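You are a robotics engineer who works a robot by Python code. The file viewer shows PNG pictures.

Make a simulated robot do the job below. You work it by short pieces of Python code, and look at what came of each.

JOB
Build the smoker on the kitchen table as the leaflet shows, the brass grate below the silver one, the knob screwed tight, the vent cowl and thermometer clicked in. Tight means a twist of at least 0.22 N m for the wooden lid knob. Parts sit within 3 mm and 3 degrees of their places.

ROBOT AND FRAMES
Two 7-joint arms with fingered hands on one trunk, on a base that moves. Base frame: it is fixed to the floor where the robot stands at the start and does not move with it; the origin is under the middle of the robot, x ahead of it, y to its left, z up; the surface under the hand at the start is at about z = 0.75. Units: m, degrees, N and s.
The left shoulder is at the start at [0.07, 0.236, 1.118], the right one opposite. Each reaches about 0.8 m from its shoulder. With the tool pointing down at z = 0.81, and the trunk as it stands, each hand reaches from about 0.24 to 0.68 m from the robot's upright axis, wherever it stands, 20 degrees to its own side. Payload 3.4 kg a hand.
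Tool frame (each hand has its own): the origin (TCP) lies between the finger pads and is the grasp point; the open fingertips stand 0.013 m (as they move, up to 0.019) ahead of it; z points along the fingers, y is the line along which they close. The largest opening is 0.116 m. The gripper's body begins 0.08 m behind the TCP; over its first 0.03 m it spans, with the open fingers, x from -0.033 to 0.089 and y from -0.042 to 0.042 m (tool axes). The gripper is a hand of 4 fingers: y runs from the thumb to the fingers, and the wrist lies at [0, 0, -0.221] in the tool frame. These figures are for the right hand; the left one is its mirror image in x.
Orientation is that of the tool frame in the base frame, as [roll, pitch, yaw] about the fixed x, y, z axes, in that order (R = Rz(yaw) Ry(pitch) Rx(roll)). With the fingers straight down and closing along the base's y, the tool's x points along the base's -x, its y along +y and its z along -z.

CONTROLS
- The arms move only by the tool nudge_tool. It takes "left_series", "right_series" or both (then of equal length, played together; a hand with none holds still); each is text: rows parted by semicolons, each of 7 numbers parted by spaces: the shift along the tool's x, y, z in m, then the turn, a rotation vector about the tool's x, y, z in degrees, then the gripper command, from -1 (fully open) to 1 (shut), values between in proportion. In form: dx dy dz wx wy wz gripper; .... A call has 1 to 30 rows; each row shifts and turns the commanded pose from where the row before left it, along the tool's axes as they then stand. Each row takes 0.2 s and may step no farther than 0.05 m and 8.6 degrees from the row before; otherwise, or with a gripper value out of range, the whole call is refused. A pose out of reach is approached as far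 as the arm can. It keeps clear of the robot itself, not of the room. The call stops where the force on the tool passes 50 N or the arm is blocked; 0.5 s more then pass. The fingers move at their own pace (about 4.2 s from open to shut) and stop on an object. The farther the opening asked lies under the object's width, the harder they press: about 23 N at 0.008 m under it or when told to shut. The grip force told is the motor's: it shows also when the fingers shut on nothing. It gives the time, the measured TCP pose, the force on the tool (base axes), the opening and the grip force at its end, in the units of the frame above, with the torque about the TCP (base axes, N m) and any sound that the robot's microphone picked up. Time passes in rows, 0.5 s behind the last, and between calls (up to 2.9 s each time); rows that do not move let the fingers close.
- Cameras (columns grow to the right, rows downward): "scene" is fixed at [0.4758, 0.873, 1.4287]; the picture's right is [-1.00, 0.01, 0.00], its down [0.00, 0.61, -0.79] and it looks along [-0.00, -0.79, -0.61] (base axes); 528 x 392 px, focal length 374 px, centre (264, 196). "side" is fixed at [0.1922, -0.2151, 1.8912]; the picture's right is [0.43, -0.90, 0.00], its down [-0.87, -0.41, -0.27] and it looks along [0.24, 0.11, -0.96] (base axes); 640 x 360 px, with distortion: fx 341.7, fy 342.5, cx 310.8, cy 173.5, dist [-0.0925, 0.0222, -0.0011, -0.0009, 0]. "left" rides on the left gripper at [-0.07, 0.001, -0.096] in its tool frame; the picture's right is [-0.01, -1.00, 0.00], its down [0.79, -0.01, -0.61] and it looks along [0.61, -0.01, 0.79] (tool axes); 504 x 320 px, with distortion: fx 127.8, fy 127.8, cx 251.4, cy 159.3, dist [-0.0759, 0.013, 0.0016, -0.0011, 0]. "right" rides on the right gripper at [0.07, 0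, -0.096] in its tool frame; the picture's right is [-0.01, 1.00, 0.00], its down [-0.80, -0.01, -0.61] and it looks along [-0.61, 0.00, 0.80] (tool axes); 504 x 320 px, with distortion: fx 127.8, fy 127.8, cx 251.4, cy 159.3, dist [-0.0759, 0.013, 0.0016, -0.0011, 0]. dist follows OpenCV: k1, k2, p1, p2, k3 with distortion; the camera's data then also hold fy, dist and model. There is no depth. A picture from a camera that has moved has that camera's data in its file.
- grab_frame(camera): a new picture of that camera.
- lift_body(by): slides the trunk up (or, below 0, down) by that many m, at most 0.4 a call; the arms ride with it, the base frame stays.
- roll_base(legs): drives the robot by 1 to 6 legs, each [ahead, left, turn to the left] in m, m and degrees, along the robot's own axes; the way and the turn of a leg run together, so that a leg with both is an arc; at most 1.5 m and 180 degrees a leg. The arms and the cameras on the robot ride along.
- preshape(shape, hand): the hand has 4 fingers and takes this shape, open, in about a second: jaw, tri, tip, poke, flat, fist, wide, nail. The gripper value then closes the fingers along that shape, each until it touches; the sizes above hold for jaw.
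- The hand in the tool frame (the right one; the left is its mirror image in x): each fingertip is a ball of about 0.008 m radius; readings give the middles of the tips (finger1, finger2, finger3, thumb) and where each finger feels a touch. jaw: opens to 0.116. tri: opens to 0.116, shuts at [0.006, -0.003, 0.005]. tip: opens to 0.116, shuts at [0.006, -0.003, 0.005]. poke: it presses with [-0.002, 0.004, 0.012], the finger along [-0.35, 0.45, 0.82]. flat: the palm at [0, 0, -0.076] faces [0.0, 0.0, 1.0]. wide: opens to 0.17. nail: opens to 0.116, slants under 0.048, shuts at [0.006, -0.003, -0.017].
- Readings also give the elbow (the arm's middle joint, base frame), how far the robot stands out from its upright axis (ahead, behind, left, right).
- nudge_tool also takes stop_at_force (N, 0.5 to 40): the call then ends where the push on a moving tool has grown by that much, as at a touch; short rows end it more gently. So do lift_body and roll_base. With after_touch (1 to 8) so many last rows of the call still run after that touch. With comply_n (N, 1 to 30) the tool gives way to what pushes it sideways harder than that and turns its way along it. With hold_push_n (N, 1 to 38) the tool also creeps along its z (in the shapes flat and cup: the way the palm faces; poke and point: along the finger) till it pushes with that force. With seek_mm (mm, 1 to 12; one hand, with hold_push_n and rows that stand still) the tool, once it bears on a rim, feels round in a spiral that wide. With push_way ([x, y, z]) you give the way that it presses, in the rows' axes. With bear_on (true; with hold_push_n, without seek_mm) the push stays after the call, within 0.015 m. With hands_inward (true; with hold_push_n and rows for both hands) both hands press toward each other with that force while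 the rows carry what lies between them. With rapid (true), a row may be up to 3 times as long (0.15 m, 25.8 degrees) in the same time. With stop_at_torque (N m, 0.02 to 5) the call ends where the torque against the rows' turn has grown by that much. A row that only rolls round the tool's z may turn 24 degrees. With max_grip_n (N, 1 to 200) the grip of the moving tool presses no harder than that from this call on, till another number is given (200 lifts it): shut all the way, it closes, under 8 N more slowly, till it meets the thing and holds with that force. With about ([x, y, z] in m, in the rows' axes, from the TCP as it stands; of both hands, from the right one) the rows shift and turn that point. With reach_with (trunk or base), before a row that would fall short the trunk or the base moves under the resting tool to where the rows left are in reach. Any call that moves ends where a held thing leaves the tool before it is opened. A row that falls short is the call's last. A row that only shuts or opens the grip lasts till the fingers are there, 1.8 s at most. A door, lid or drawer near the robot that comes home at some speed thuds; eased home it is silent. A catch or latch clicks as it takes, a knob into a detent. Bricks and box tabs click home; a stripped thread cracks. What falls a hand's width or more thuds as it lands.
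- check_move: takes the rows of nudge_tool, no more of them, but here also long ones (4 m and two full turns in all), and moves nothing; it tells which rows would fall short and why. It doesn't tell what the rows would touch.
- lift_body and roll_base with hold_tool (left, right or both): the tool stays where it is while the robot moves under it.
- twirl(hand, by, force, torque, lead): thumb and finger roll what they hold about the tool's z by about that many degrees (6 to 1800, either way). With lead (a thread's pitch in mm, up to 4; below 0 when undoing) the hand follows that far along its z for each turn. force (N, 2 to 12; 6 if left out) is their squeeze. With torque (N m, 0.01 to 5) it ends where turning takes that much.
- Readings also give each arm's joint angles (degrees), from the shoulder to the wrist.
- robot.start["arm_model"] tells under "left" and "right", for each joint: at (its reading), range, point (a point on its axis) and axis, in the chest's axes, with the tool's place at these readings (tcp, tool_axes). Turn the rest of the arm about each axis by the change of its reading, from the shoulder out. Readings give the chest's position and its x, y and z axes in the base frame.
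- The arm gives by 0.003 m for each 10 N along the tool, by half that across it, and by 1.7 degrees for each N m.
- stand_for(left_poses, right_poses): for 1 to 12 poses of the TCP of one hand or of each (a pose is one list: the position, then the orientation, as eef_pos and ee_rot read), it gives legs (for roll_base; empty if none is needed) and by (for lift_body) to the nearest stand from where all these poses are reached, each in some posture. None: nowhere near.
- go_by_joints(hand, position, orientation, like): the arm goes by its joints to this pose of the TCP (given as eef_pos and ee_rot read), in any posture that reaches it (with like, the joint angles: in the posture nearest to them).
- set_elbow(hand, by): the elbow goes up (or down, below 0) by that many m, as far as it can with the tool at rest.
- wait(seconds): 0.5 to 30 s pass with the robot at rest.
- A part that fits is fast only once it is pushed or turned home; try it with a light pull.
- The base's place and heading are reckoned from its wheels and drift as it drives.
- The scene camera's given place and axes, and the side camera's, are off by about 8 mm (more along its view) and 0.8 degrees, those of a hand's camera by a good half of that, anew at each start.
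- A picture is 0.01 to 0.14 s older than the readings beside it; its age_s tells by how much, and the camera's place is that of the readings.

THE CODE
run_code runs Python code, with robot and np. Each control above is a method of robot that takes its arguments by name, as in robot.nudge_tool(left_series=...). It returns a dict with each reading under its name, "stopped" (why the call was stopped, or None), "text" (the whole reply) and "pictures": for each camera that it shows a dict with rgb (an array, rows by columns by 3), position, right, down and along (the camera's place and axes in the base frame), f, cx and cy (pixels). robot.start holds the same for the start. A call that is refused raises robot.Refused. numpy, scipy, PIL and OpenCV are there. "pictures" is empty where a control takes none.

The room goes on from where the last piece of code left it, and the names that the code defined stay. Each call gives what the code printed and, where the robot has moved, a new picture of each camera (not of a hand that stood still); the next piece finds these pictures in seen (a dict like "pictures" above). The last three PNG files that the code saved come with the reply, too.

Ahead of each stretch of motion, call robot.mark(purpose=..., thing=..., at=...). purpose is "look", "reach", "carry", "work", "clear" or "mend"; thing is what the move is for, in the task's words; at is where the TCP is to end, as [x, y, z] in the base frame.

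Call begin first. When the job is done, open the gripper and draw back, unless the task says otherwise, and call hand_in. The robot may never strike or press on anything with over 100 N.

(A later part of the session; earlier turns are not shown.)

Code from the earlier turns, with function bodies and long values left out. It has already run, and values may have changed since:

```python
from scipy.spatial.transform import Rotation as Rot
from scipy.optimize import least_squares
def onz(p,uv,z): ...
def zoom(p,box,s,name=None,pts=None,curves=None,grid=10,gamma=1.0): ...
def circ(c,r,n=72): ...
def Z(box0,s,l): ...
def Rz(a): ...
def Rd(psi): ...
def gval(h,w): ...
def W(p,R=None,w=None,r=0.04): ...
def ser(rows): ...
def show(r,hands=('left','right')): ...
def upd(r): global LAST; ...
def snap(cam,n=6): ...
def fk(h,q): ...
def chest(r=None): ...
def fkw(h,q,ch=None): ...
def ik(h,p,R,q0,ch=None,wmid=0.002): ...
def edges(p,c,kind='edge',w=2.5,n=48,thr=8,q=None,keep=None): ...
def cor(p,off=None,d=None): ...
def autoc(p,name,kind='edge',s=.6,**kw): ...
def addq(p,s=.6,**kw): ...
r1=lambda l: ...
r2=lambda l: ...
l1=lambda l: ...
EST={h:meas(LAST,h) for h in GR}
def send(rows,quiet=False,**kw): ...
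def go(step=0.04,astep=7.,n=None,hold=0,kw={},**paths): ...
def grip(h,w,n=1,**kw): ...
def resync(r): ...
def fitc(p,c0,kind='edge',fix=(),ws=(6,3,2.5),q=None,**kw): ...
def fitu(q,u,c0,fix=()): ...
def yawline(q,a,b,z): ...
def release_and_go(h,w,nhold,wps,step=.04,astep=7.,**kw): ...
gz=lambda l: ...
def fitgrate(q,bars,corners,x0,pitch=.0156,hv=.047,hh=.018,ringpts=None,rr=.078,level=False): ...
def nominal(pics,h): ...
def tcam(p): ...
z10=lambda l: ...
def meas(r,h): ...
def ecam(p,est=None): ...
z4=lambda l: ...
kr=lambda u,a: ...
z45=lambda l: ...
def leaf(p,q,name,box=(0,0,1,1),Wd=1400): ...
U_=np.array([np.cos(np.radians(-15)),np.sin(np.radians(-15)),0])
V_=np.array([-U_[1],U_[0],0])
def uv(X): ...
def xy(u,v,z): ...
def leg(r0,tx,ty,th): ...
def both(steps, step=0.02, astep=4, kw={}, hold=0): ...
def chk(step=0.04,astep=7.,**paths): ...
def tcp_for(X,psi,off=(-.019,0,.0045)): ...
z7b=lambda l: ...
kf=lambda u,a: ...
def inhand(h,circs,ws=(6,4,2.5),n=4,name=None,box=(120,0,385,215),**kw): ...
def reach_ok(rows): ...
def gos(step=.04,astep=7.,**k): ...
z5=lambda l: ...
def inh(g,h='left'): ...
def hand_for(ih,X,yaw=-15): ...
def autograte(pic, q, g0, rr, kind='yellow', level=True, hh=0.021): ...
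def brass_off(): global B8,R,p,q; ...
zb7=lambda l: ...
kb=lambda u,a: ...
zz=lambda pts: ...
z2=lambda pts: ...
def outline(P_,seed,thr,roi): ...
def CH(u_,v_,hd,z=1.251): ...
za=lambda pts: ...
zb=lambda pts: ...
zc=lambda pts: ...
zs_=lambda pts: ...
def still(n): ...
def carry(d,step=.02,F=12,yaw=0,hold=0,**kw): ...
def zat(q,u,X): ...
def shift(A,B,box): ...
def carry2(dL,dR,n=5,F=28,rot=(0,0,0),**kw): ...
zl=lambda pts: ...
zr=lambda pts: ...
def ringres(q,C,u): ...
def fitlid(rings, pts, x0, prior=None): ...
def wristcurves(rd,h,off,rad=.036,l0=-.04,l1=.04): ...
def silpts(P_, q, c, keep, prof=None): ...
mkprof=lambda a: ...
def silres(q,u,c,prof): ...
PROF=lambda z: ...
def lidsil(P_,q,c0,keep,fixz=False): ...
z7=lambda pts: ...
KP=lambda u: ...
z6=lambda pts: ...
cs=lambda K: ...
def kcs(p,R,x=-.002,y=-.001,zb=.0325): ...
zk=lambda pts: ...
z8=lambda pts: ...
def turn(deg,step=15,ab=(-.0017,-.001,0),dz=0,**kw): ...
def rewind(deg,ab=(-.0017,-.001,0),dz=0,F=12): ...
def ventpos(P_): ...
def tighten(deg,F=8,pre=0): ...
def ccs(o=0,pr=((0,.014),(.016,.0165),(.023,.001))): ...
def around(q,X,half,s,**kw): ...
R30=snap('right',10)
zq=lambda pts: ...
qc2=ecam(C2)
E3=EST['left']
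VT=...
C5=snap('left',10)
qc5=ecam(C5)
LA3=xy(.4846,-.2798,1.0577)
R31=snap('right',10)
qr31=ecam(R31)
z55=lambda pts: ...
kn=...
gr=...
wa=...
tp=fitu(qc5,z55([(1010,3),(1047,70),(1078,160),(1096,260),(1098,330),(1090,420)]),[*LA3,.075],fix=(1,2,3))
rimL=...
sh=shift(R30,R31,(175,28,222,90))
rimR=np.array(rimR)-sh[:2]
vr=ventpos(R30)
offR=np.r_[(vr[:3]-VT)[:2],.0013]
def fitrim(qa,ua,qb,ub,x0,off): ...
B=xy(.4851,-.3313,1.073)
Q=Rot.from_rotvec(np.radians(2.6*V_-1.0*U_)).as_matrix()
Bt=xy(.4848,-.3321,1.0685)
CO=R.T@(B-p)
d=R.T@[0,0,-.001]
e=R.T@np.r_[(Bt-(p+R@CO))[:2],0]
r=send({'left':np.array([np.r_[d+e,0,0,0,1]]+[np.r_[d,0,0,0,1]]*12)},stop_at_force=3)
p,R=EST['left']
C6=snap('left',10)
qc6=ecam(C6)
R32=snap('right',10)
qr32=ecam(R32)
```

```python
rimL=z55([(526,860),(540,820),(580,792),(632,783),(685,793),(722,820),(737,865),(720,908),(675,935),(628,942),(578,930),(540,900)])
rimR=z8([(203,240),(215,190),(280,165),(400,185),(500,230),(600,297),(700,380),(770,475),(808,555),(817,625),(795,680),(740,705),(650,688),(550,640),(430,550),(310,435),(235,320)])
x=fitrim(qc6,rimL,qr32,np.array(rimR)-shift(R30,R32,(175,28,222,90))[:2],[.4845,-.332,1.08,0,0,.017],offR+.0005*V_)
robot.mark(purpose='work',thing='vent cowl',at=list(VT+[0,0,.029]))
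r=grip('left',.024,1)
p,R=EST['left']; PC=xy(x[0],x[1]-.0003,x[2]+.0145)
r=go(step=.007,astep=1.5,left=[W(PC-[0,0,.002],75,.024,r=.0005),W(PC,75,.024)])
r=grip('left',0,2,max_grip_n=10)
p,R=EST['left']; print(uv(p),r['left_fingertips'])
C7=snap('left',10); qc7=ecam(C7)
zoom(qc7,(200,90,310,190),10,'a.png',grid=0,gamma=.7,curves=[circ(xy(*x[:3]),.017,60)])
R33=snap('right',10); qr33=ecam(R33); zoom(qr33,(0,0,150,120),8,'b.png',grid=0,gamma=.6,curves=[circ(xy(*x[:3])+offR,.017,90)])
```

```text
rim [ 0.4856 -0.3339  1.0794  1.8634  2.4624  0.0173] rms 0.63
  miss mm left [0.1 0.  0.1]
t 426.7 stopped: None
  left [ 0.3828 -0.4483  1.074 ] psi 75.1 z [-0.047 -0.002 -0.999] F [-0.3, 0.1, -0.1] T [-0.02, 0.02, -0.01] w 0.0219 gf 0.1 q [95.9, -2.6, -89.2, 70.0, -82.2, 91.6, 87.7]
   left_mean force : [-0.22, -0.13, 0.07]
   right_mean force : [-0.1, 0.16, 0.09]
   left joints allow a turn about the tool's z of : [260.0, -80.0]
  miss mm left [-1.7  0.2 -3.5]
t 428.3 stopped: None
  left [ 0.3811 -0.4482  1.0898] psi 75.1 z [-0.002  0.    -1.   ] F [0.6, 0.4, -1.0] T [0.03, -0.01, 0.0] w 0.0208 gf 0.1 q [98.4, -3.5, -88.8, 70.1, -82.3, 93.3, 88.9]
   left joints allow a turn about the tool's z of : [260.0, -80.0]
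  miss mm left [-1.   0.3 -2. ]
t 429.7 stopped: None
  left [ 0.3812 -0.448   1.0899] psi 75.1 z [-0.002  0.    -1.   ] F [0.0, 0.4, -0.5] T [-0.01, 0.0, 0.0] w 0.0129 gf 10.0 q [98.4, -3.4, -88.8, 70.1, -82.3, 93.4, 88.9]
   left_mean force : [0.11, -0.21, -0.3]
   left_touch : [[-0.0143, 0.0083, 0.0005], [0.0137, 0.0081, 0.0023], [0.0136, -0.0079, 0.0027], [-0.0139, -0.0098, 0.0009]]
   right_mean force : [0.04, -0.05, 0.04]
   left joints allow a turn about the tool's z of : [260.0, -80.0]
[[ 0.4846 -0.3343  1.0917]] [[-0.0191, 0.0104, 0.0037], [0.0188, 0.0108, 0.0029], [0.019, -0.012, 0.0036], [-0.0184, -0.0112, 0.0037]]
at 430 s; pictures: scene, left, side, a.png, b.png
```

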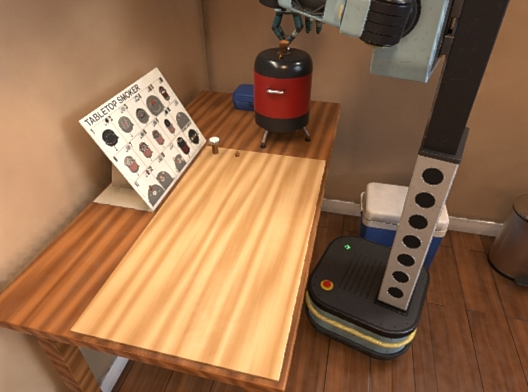

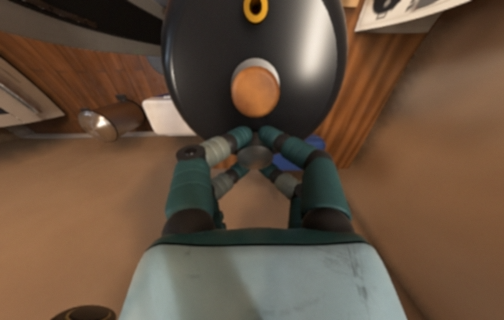

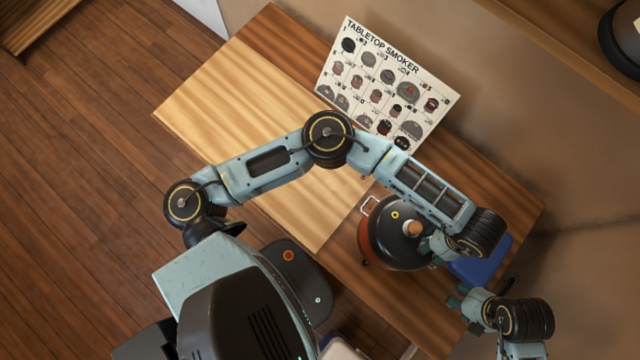

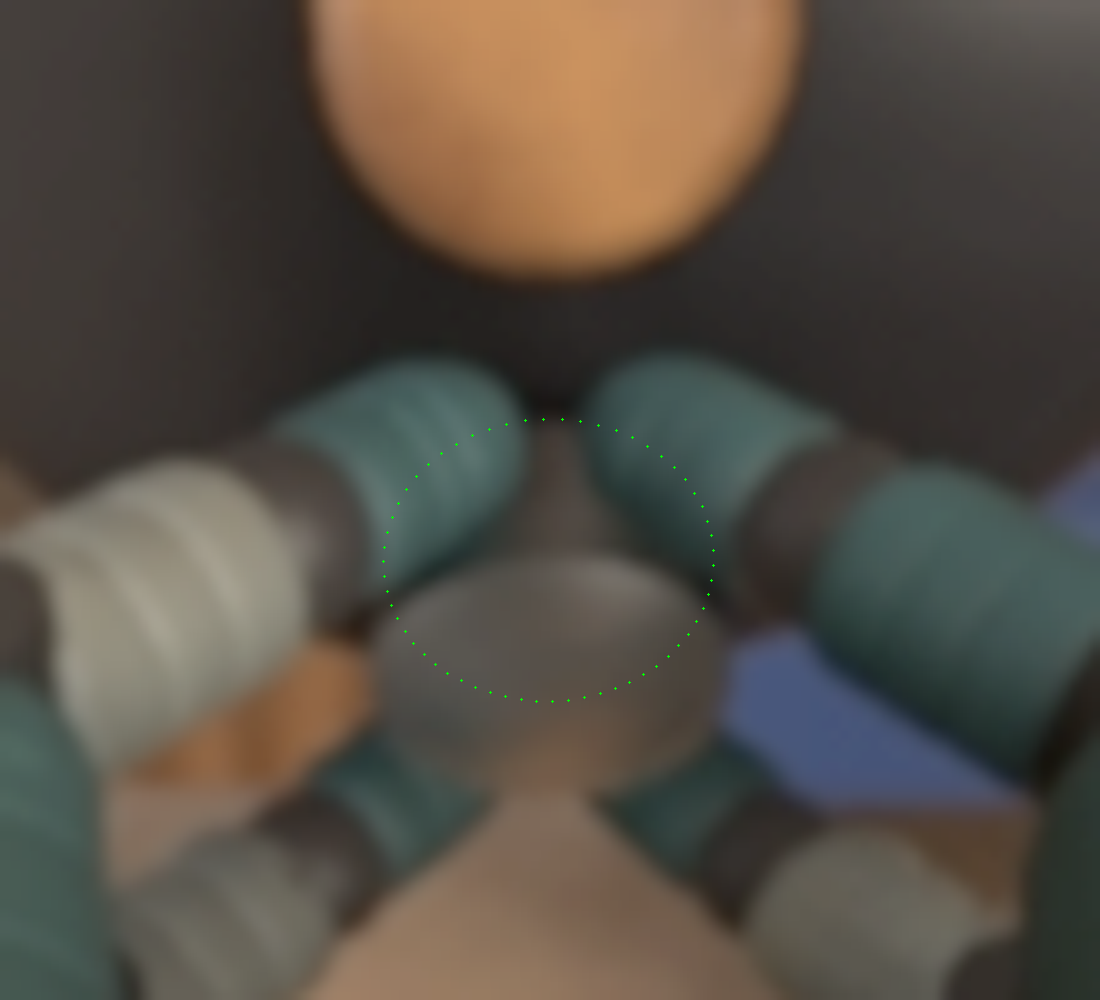

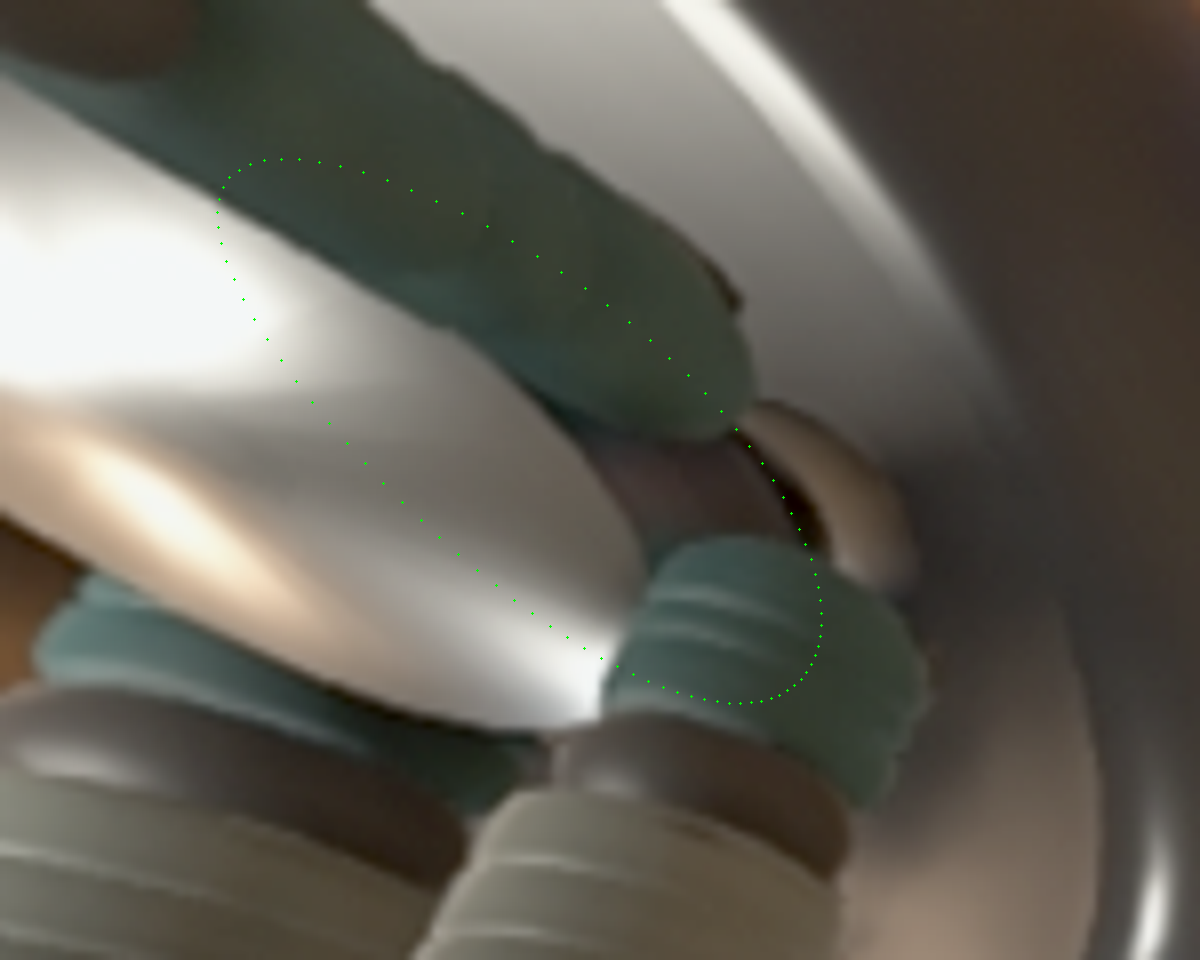

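```python
EST['left']=meas(r,'left'); p,R=EST['left']; qc7=ecam(C7); print('TCP',uv(p))
zz7=lambda pts:Z((200,90),10,pts)
c,u,m=fitc(C7,kn,fix=(2,),q=qc7,ws=(3,2,1.5)); c5,u,m5=fitc(C5,kn,fix=(2,),q=qc5,ws=(3,2,1.5)); c6,u,m6=fitc(C6,kn,fix=(2,),q=qc6,ws=(3,2,1.5)); print('knob',uv(c[:3]),c[3],uv(c5[:3]),c5[3],uv(c6[:3]),c6[3])
rimL=zz7([(370,665),(390,615),(450,570),(550,552),(650,570),(710,615),(728,665),(705,735),(400,735)])
rimR=z8([(3,80),(150,165),(300,245),(450,330),(550,415),(610,490),(645,570),(560,728),(480,727),(350,695),(180,612),(3,510)])
x=fitrim(qc7,rimL,qr33,np.array(rimR)-shift(R30,R33,(175,28,222,90))[:2],[.4845,-.332,1.098,0,0,.017],offR+.0005*V_)
print('base front',R.T@(np.ravel(onz(qc7,zz7([(553,412)]),x[2]-.0195))-p),' before',E3[1].T@(np.ravel(onz(qc2,Z((205,110),10,[(490,218)]),.7585))-E3[0]))
```

```text
TCP [[ 0.484  -0.3343  1.0905]]
knob [[ 0.484  -0.2812  1.091 ]] 0.017107280269710277 [[ 0.4851 -0.2808  1.091 ]] 0.017150392328441066 [[ 0.4845 -0.2817  1.091 ]] 0.017613765233851678
rim [ 0.4847 -0.3347  1.0962 13.18   -1.2013  0.0166] rms 0.64
base front [-0.0174 -0.0011  0.0138]  before [-0.0164  0.0004  0.0171]
at 430 s; pictures: none, as the robot has not moved
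```

```python
robot.mark(purpose='mend',thing='vent cowl',at=list(VT+[0,0,.017]))
CO=np.array([-.0024,-.0009,.0138]); Q=Rot.from_rotvec(np.radians(-8*U_+.5*V_)).as_matrix()
Bt=xy(.4843,-.3328,1.069)
r=go(step=.003,astep=3,left=[W(Bt-Q@R@CO,Q@R)])
EST['left']=meas(r,'left'); p,R=EST['left']; print('base',uv(p+R@CO))
d=R.T@[0,0,-.001]; e=R.T@np.r_[(Bt-(p+R@CO))[:2],0]*.6
r=send({'left':np.array([np.r_[d+e,0,0,0,1]]+[np.r_[d,0,0,0,1]]*12)},stop_at_force=3)
p,R=EST['left']; print('base',uv(p+R@CO),r['left_fingertips'])
C8=snap('left',10); qc8=ecam(C8); X6=xy(.4856,-.3339,1.0794)
zoom(qc8,(200,90,310,190),10,'a.png',grid=0,gamma=.7,curves=[circ(X6,.017,60)])
R34=snap('right',10); qr34=ecam(R34); zoom(qr34,(0,0,150,120),8,'b.png',grid=0,gamma=.6,curves=[circ(X6+offR,.017,90)])
```

```text
miss mm left [-0.   0.6  1.9]
t 431.5 stopped: None
  left [ 0.3812 -0.4469  1.0844] psi 75.1 z [-0.041 -0.135 -0.99 ] F [-0.3, 0.4, -0.4] T [0.0, 0.03, 0.01] w 0.0128 gf 10.3 q [96.1, 4.1, -87.5, 80.3, -84.5, 85.8, 91.5]
   left_touch : [[-0.014, 0.0082, 0.0009], [0.0139, 0.008, 0.0024], [0.015, -0.0077, 0.0032], [-0.0139, -0.0089, 0.001]]
   left joints allow a turn about the tool's z of : [260.0, -80.0]
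base [[ 0.4842 -0.3322  1.0709]]
  miss mm left [ 0.7 -0.7  1.2]
t 434.2 stopped: None
  left [ 0.3817 -0.4476  1.072 ] psi 75.1 z [-0.041 -0.135 -0.99 ] F [0.6, 0.7, 2.3] T [0.03, -0.01, -0.02] w 0.0133 gf 10.2 q [95.1, 3.9, -88.3, 80.1, -85.3, 84.7, 91.5]
   left_touch : [[-0.0136, 0.0081, 0.0016], [0.0134, 0.0076, 0.002], [0.0135, -0.008, 0.0035], [-0.0161, -0.009, 0.0038]]
   left joints allow a turn about the tool's z of : [260.0, -80.0]
base [[ 0.4846 -0.3328  1.0584]] [[-0.0191, 0.0104, 0.0037], [0.0188, 0.0108, 0.0029], [0.0198, -0.0105, 0.003], [-0.0184, -0.0112, 0.0037]]
at 434 s; pictures: scene, left, side, a.png, b.png
```

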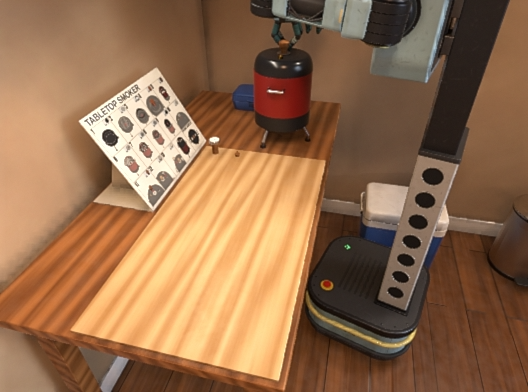

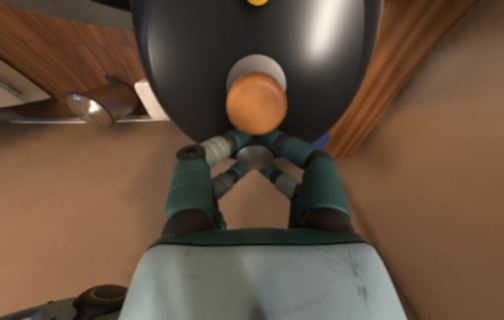

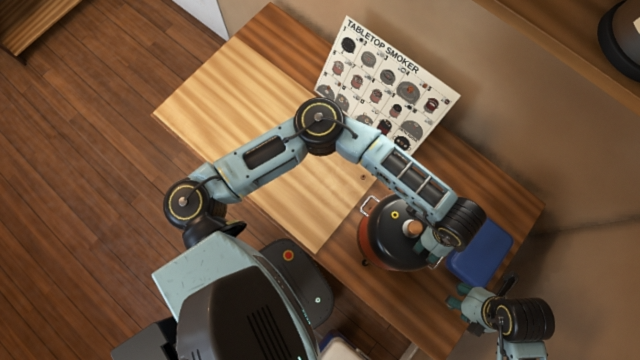

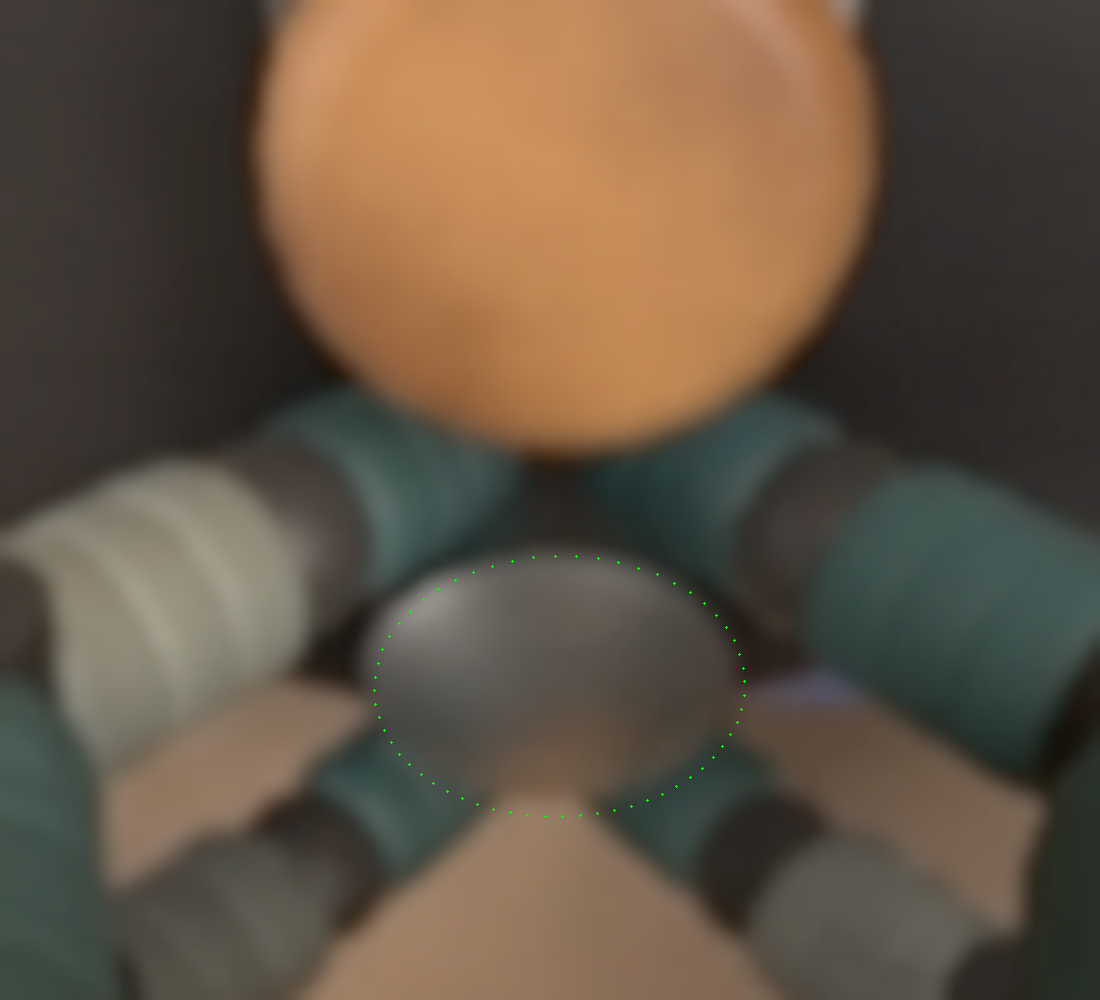

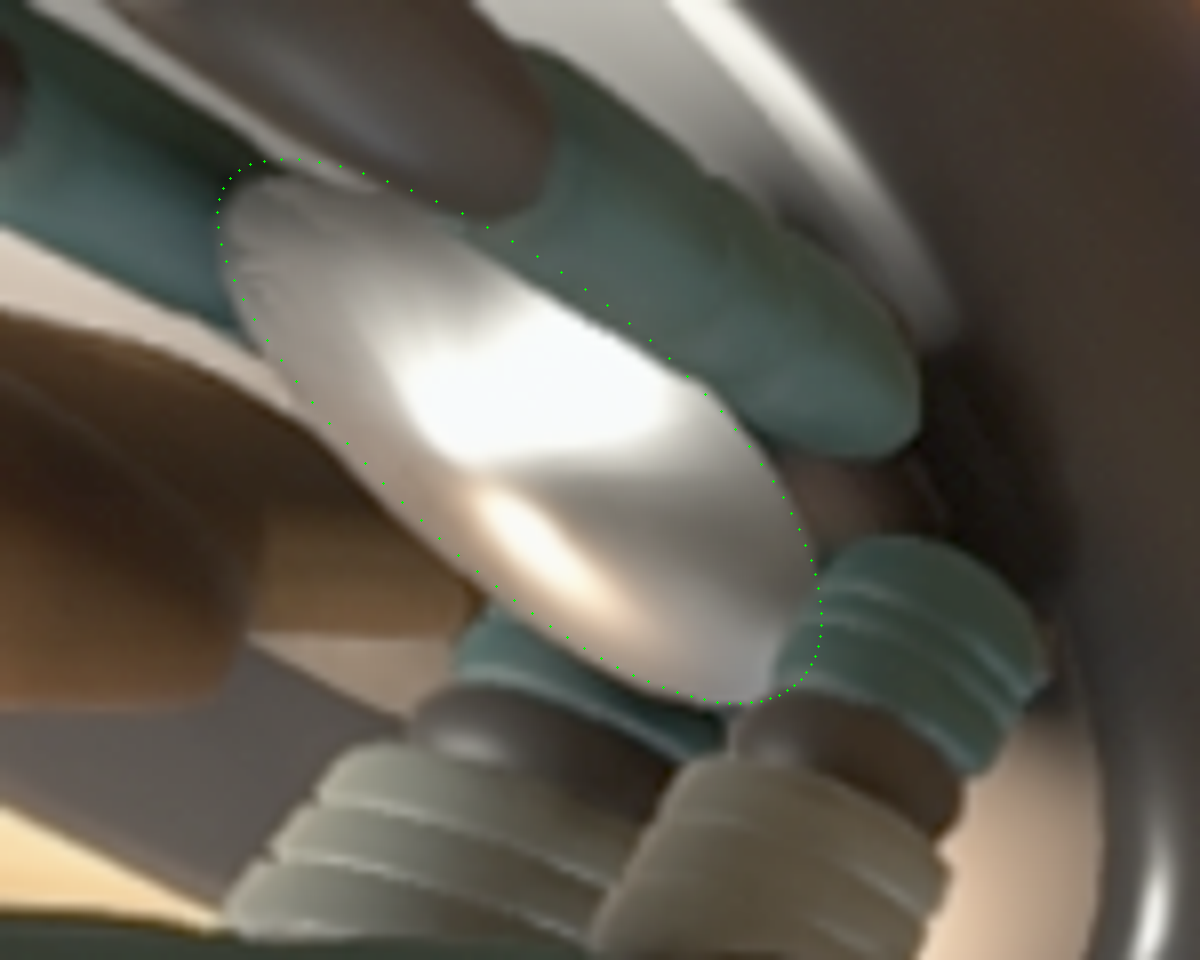

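```python
robot.mark(purpose='work',thing='vent cowl',at=list(VT+[0,0,.029]))
g=gval('left',.036)
r=send({'left':np.array([[0,0,-.0008,0,0,0,g],[0,0,-.001,0,0,0,g],[0,0,-.001,0,0,0,g],[0,0,0,0,0,0,g],[0,0,0,0,0,0,g]])})
ft=np.array(r['left_fingertips']); print(ft)
assert np.abs(ft[:,1]).min()>.0215
p,R=meas(r,'left'); EST['left']=(p,R)
PC=xy(.4846,-.333,1.0955)
r=go(step=.008,astep=3,left=[W(PC,75,.036)])
EST['left']=meas(r,'left'); print(uv(EST['left'][0]))
C9=snap('left',10); qc9=ecam(C9)
zoom(qc9,(200,90,310,190),10,'a.png',grid=0,gamma=.7,curves=[circ(X6,.017,60)])
R35=snap('right',10); qr35=ecam(R35); zoom(qr35,(0,0,150,120),8,'b.png',grid=0,gamma=.6,curves=[circ(VT+offR,.015,60)])
```

```text
miss mm left [0.4 0.3 0.1]
t 436.9 stopped: None
  left [ 0.3824 -0.4462  1.0749] psi 75.1 z [-0.039 -0.134 -0.99 ] F [1.0, 0.8, 2.6] T [0.02, -0.09, 0.02] w 0.038 gf 0.1 q [95.3, 4.1, -88.2, 80.3, -85.3, 84.9, 91.5]
   left_mean force : [-0.76, 0.41, 2.44]
   left_touch : [None, None, None, [-0.0235, -0.031, 0.0141]]
   right_mean force : [0.22, 0.02, -0.06]
   left joints allow a turn about the tool's z of : [260.0, -80.0]
[[-0.0189  0.0264  0.0058]
 [ 0.0186  0.0258  0.0052]
 [ 0.0193 -0.0258  0.0036]
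 [-0.0184 -0.0284  0.0053]]
  miss mm left [-0.6 -1.6 -1.3]
t 438.5 stopped: None
  left [ 0.3822 -0.4483  1.0937] psi 74.8 z [-0.007 -0.007 -1.   ] F [0.5, -0.8, 0.3] T [-0.01, 0.02, 0.01] w 0.0351 gf 0.1 q [98.6, -3.3, -88.5, 69.8, -82.1, 93.4, 88.3]
   left joints allow a turn about the tool's z of : [260.0, -80.0]
[[ 0.4844 -0.3347  1.0942]]
at 438 s; pictures: scene, left, side, a.png, b.png
```

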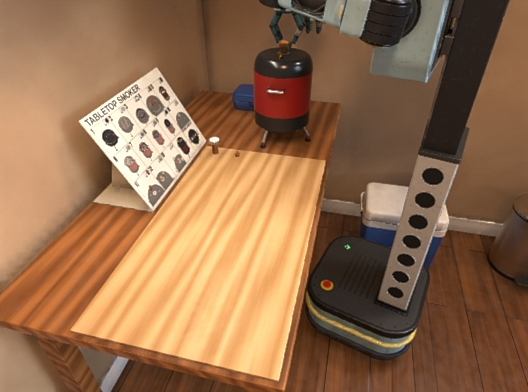

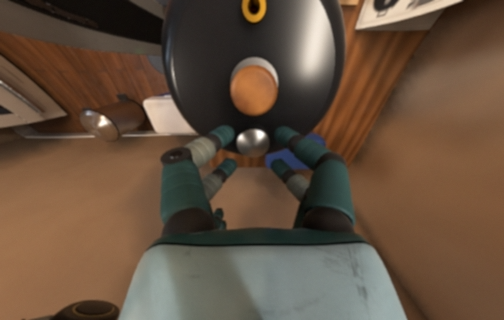

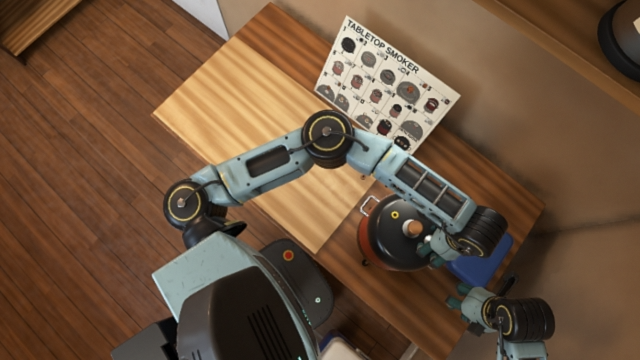

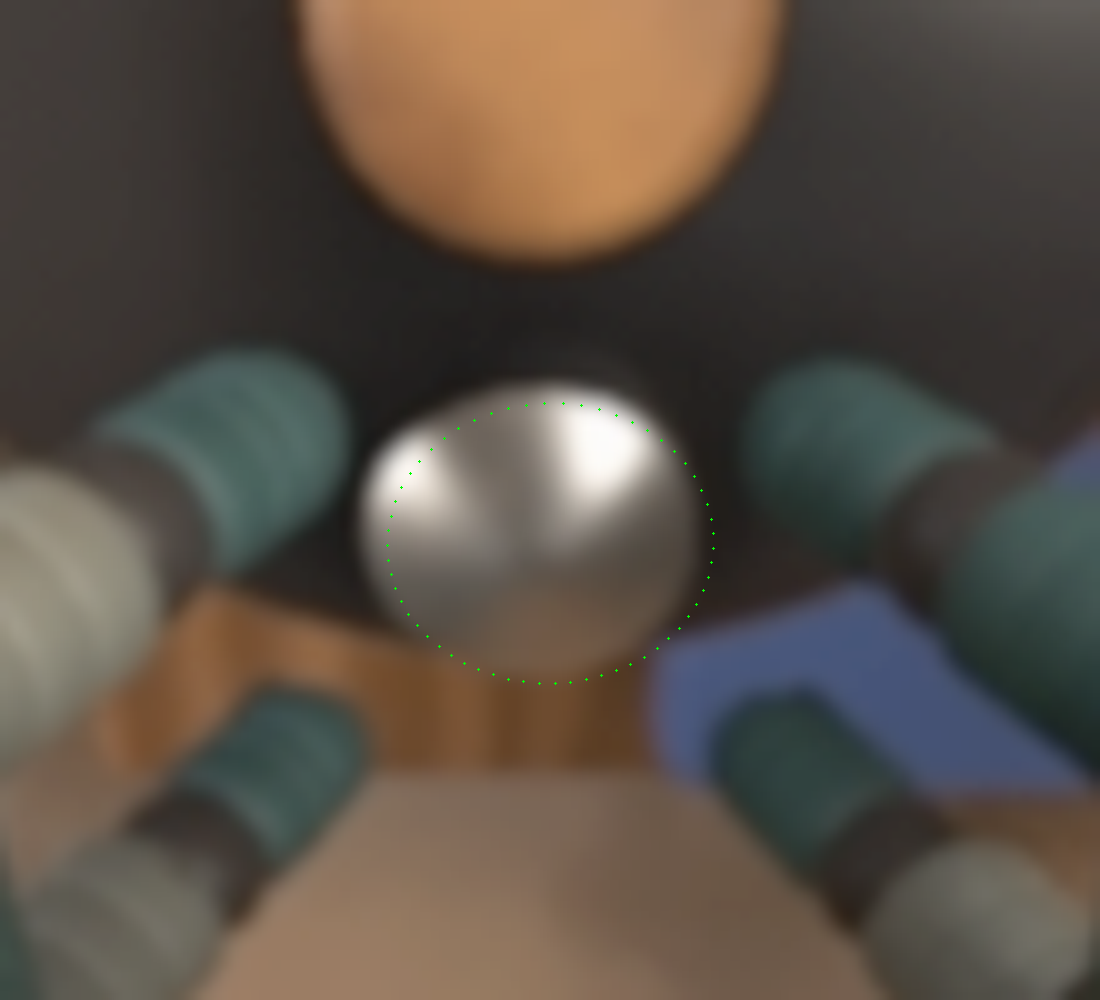

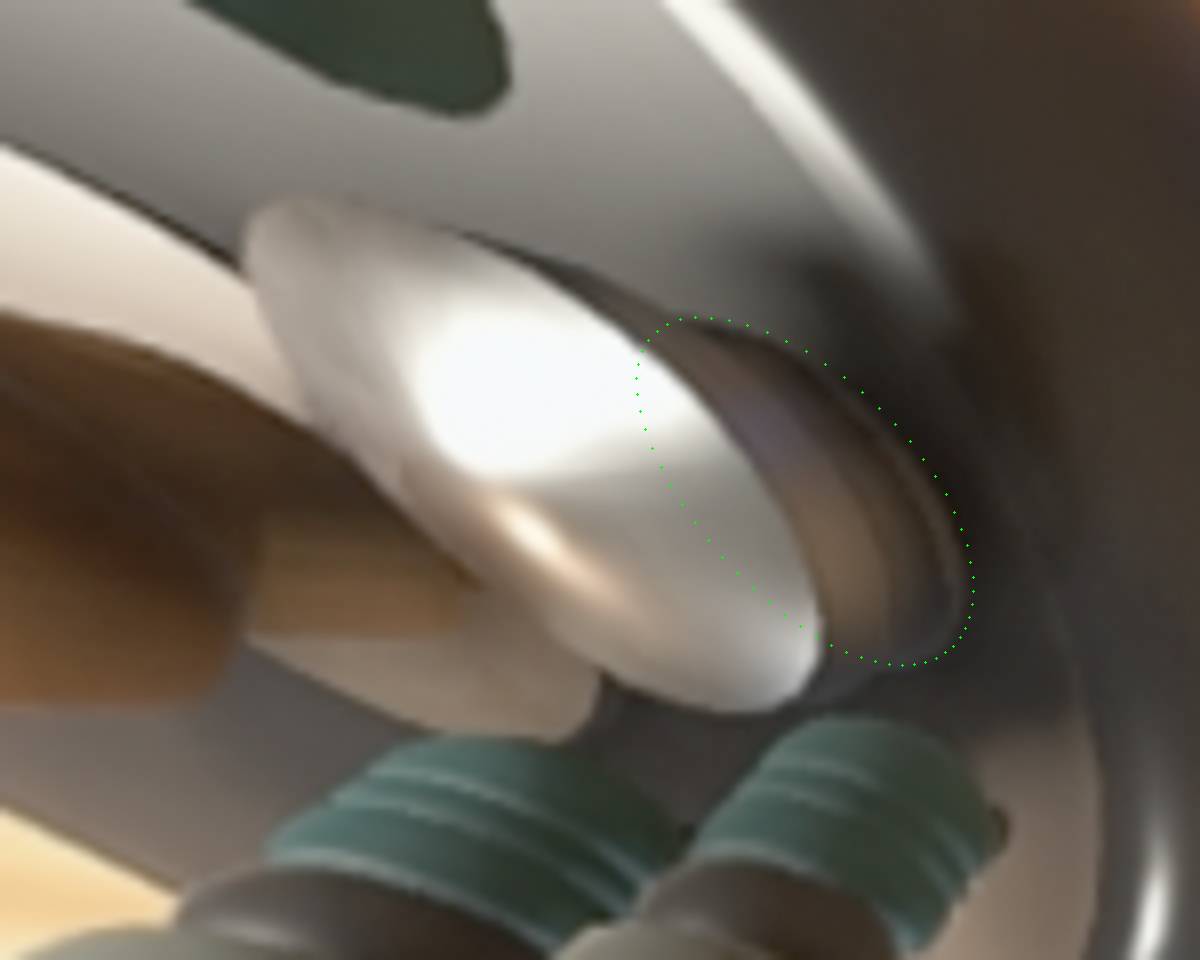

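```python
p,R=EST['left']
rimL=zz7([(361,520),(378,458),(450,403),(540,381),(630,398),(682,455),(701,520),(680,595),(610,650),(420,635),(378,585)])
rimR=z8([(243,255),(255,213),(305,196),(400,213),(500,255),(600,315),(700,398),(770,485),(810,565),(822,640),(800,693),(745,712),(660,700),(600,674),(430,548),(310,425),(265,330)])
X9=fitrim(qc9,rimL,qr35,np.array(rimR)-shift(R30,R35,(175,28,222,90))[:2],[.4845,-.332,1.08,0,0,.017],offR+.0005*V_)
print('in tool',R.T@(xy(*X9[:3])-p))
c,u,m=fitc(C9,kn,fix=(2,),q=qc9,ws=(3,2,1.5)); print('knob',uv(c[:3]))
sk=z8([(700,322),(780,350),(850,400),(910,470),(945,535),(960,590),(950,635),(910,660)])
for z in(1.059,1.061,1.063): print(uv(fitu(qr35,np.array(sk)-shift(R30,R35,(175,28,222,90))[:2],[*(VT+offR)[:2],z,.0145],fix=(2,))[:3]-offR))
```

```text
rim [ 0.4839 -0.3322  1.0783  0.2961  1.9509  0.0175] rms 0.65
in tool [-0.0026  0.0004  0.0159]
knob [[ 0.4837 -0.2812  1.091 ]]
  fit [ 0.3814 -0.4463  1.059   0.0149] rms px 0.24
[[ 0.4844 -0.3306  1.0577]]
  fit [ 0.3808 -0.4482  1.061   0.0146] rms px 0.24
[[ 0.4843 -0.3326  1.0597]]
  fit [ 0.3802 -0.4501  1.063   0.0144] rms px 0.24
[[ 0.4843 -0.3346  1.0617]]
at 438 s; pictures: none, as the robot has not moved
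```

```python
rows=np.array([[-.0012,.0002,0,0,0,0,1],[-.001,.0002,0,0,0,0,1],[0,0,0,0,0,0,1],[0,0,0,0,0,0,1],[0,0,0,0,0,0,1],[0,0,0,0,0,0,1]])
r=send({'left':rows},max_grip_n=10); print(r['left_fingertips'],uv(meas(r,'left')[0]))
r=send({'left':np.tile([0,0,.001,0,0,0,1],(9,1))},stop_at_force=3); print(r['left_fingertips'],uv(meas(r,'left')[0]))
C10=snap('left',10); qc10=ecam(C10)
zoom(qc10,(200,90,310,190),10,'a.png',grid=0,gamma=.7,curves=[circ(xy(*X9[:3]),.0175,60)])
R36=snap('right',10); qr36=ecam(R36); zoom(qr36,(0,0,150,120),8,'b.png',grid=0,gamma=.6,curves=[circ(xy(*X9[:3])+offR,.0175,60)])
```

```text
miss mm left [-0.6  0.5  0.8]
t 440.2 stopped: None
  left [ 0.3818 -0.4459  1.0947] psi 74.9 z [-0.006 -0.002 -1.   ] F [0.4, 0.0, 0.2] T [0.02, 0.0, 0.03] w 0.0001 gf 3.3 q [98.7, -2.8, -88.4, 71.0, -82.0, 93.5, 88.9]
   left_mean force : [0.23, 0.13, -0.06]
   right_mean force : [0.14, -0.08, 0.01]
   left joints allow a turn about the tool's z of : [260.0, -80.0]
[[-0.0186, 0.0072, 0.0049], [0.0194, 0.007, 0.0049], [0.0188, -0.0072, 0.006], [-0.0181, -0.0049, 0.005]] [[ 0.4833 -0.3321  1.095 ]]
  miss mm left [-0.6  0.8  9.3]
t 441.6 stopped: stopped in row 4 (left hand): the force on the tool changed by as much as was asked; the commanded pose now lies on the row's line, as far along as the tool got
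  left [ 0.3806 -0.4459  1.0942] psi 74.9 z [-0.006 -0.002 -1.   ] F [-0.1, -0.1, -0.6] T [0.02, 0.0, -0.04] w 0.0001 gf 9.9 q [98.6, -2.6, -88.4, 71.2, -82.0, 93.4, 88.9]
   left joints allow a turn about the tool's z of : [260.0, -80.0]
   heard : snap
   stopped in row 4 (left hand) : the force on the tool changed by as much as was asked; the commanded pose now lies on the row's line, as far along as the tool got
[[-0.0195, 0.0073, 0.0041], [0.019, 0.0045, 0.004], [0.0189, -0.006, 0.004], [-0.0174, -0.0043, 0.0042]] [[ 0.4829 -0.3318  1.0948]]
at 442 s; pictures: scene, left, side, a.png, b.png
```

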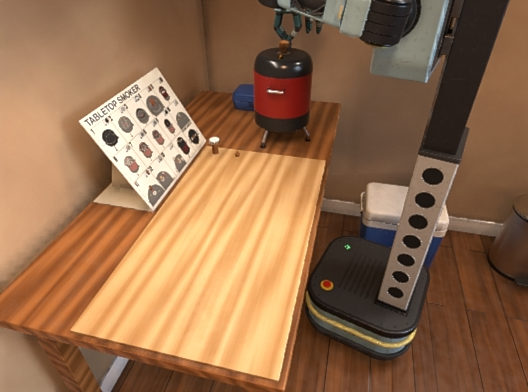

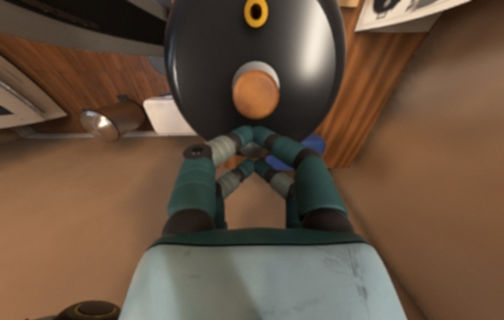

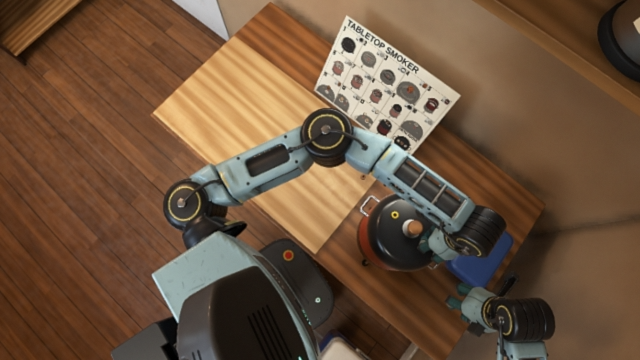

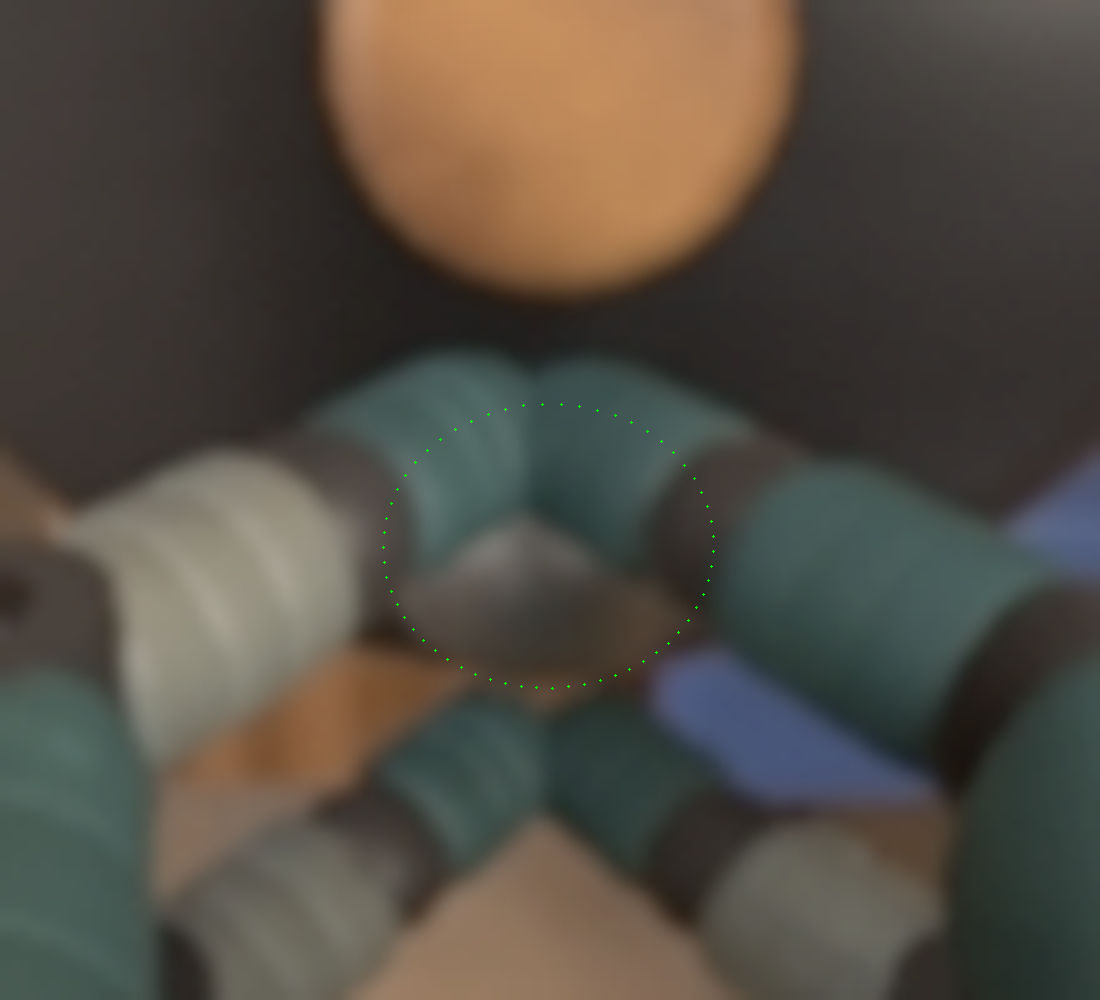

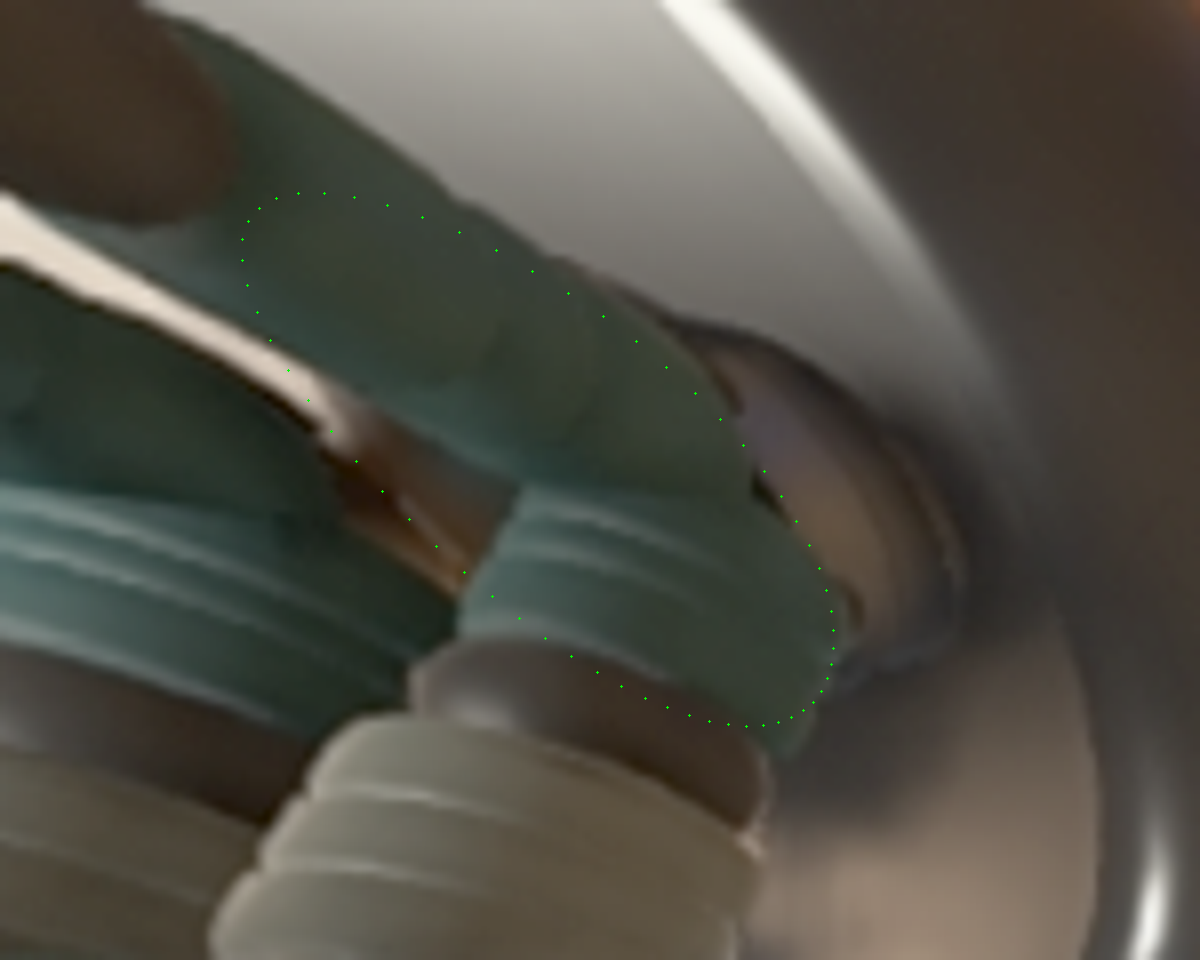

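```python
r=send({'left':np.array([[0,-.0008,.001,0,0,0,1]]+[[0,0,0,0,0,0,1]]*5)},hold_push_n=10); print(uv(EST['left'][0]))
g=gval('left',.03)
r=send({'left':np.array([[0,0,-.0025,0,0,0,1],[0,0,-.0025,0,0,0,1],[0,0,0,0,0,0,g],[0,0,0,0,0,0,g]])})
ft=np.array(r['left_fingertips']); print(ft); assert np.abs(ft[:,1]).min()>.0205
EST['left']=meas(r,'left')
C11=snap('left',10); qc11=ecam(C11); R37=snap('right',10); qr37=ecam(R37)
r=go(step=.006,left=[W(xy(.484,-.3322,1.0785),75,.03)])
r=grip('left',0,3,max_grip_n=8); f0=np.array(r['left_mean force']); z0=meas(r,'left')[0][2]
r=send({'left':np.array([[0,0,-.0004,0,0,0,1]]*2+[[0,0,0,0,0,0,1]]*4)}); print('pull',r['left_mean force'],'rose',meas(r,'left')[0][2]-z0)
zoom(qr37,(0,0,150,120),8,'b.png',grid=0,gamma=.6,curves=[circ(xy(*X9[:3])+offR,.0175,60)])
R38=snap('right',10); zoom(ecam(R38),(0,0,150,120),8,'c.png',grid=0,gamma=.6,curves=[circ(xy(*X9[:3])+offR,.0175,60)])
```

```text
miss mm left [ 0.4 -0.6 -1.5]
t 443.4 stopped: None
  left [ 0.382  -0.446   1.0922] psi 74.8 z [-0.005 -0.006 -1.   ] F [1.6, -0.5, 9.1] T [0.08, -0.06, -0.04] w 0.0001 gf 10.0 q [98.5, -2.9, -88.7, 70.6, -82.3, 93.3, 88.6]
   left_mean force : [0.73, -0.4, 10.3]
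   right_mean force : [-0.11, 0.05, 0.12]
   left joints allow a turn about the tool's z of : [260.0, -80.0]
[[ 0.4842 -0.3322  1.0923]]
  miss mm left [ 0.3 -1.2 -4.1]
t 444.8 stopped: None
  left [ 0.3821 -0.4474  1.0933] psi 74.8 z [-0.006 -0.004 -1.   ] F [-0.4, 0.8, 1.1] T [0.01, 0.01, 0.01] w 0.0289 gf 0.0 q [98.6, -3.0, -88.6, 70.6, -82.2, 93.4, 88.7]
   left_mean force : [-0.2, -0.04, -0.28]
   right_mean force : [0.09, -0.27, 0.09]
   left joints allow a turn about the tool's z of : [260.0, -80.0]
[[-0.0196  0.0228  0.0053]
 [ 0.0189  0.0232  0.0058]
 [ 0.0188 -0.0236  0.0047]
 [-0.0179 -0.0232  0.0048]]
  miss mm left [0.  1.3 0.3]
t 446.1 stopped: None
  left [ 0.3821 -0.4448  1.0788] psi 74.9 z [ 0.003 -0.001 -1.   ] F [-0.1, 0.1, 0.8] T [-0.02, 0.01, -0.01] w 0.0289 gf 0.0 q [97.5, -2.5, -89.8, 72.1, -83.2, 92.0, 89.4]
   left joints allow a turn about the tool's z of : [260.0, -80.0]
  miss mm left [ 0.1  0.4 -1.7]
t 447.7 stopped: None
  left [ 0.3814 -0.446   1.0761] psi 74.9 z [ 0.005 -0.003 -1.   ] F [0.8, 0.4, 1.4] T [-0.07, -0.03, 0.02] w 0.0099 gf 8.3 q [97.4, -2.4, -89.9, 72.3, -83.3, 91.9, 89.6]
   left_mean force : [0.54, 0.02, -0.03]
   left_touch : [[-0.0141, 0.0075, 0.004], [0.0149, 0.0104, 0.0038], [0.0146, -0.011, 0.0043], [-0.0146, -0.0069, 0.0028]]
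   right_mean force : [-0.08, 0.0, 0.07]
   left joints allow a turn about the tool's z of : [260.0, -80.0]
  miss mm left [-0.5 -0.2 -0.2]
t 449.0 stopped: None
  left [ 0.3817 -0.4452  1.0794] psi 74.8 z [ 0.005 -0.001 -1.   ] F [-0.2, 0.6, -0.3] T [-0.02, 0.02, -0.02] w 0.01 gf 7.9 q [97.5, -2.6, -89.8, 72.0, -83.2, 92.1, 89.5]
   left_mean force : [0.54, 0.73, -0.32]
   left_touch : [[-0.0138, 0.0068, 0.0041], [0.0151, 0.0098, 0.0038], [0.0152, -0.0109, 0.0045], [-0.014, -0.0068, 0.0026]]
   right_mean force : [-0.06, 0.32, 0.14]
   left joints allow a turn about the tool's z of : [260.0, -80.0]
   heard : pop
pull [0.54, 0.73, -0.32] rose 0.0015891398179930238
at 449 s; pictures: scene, left, side, b.png, c.png
```

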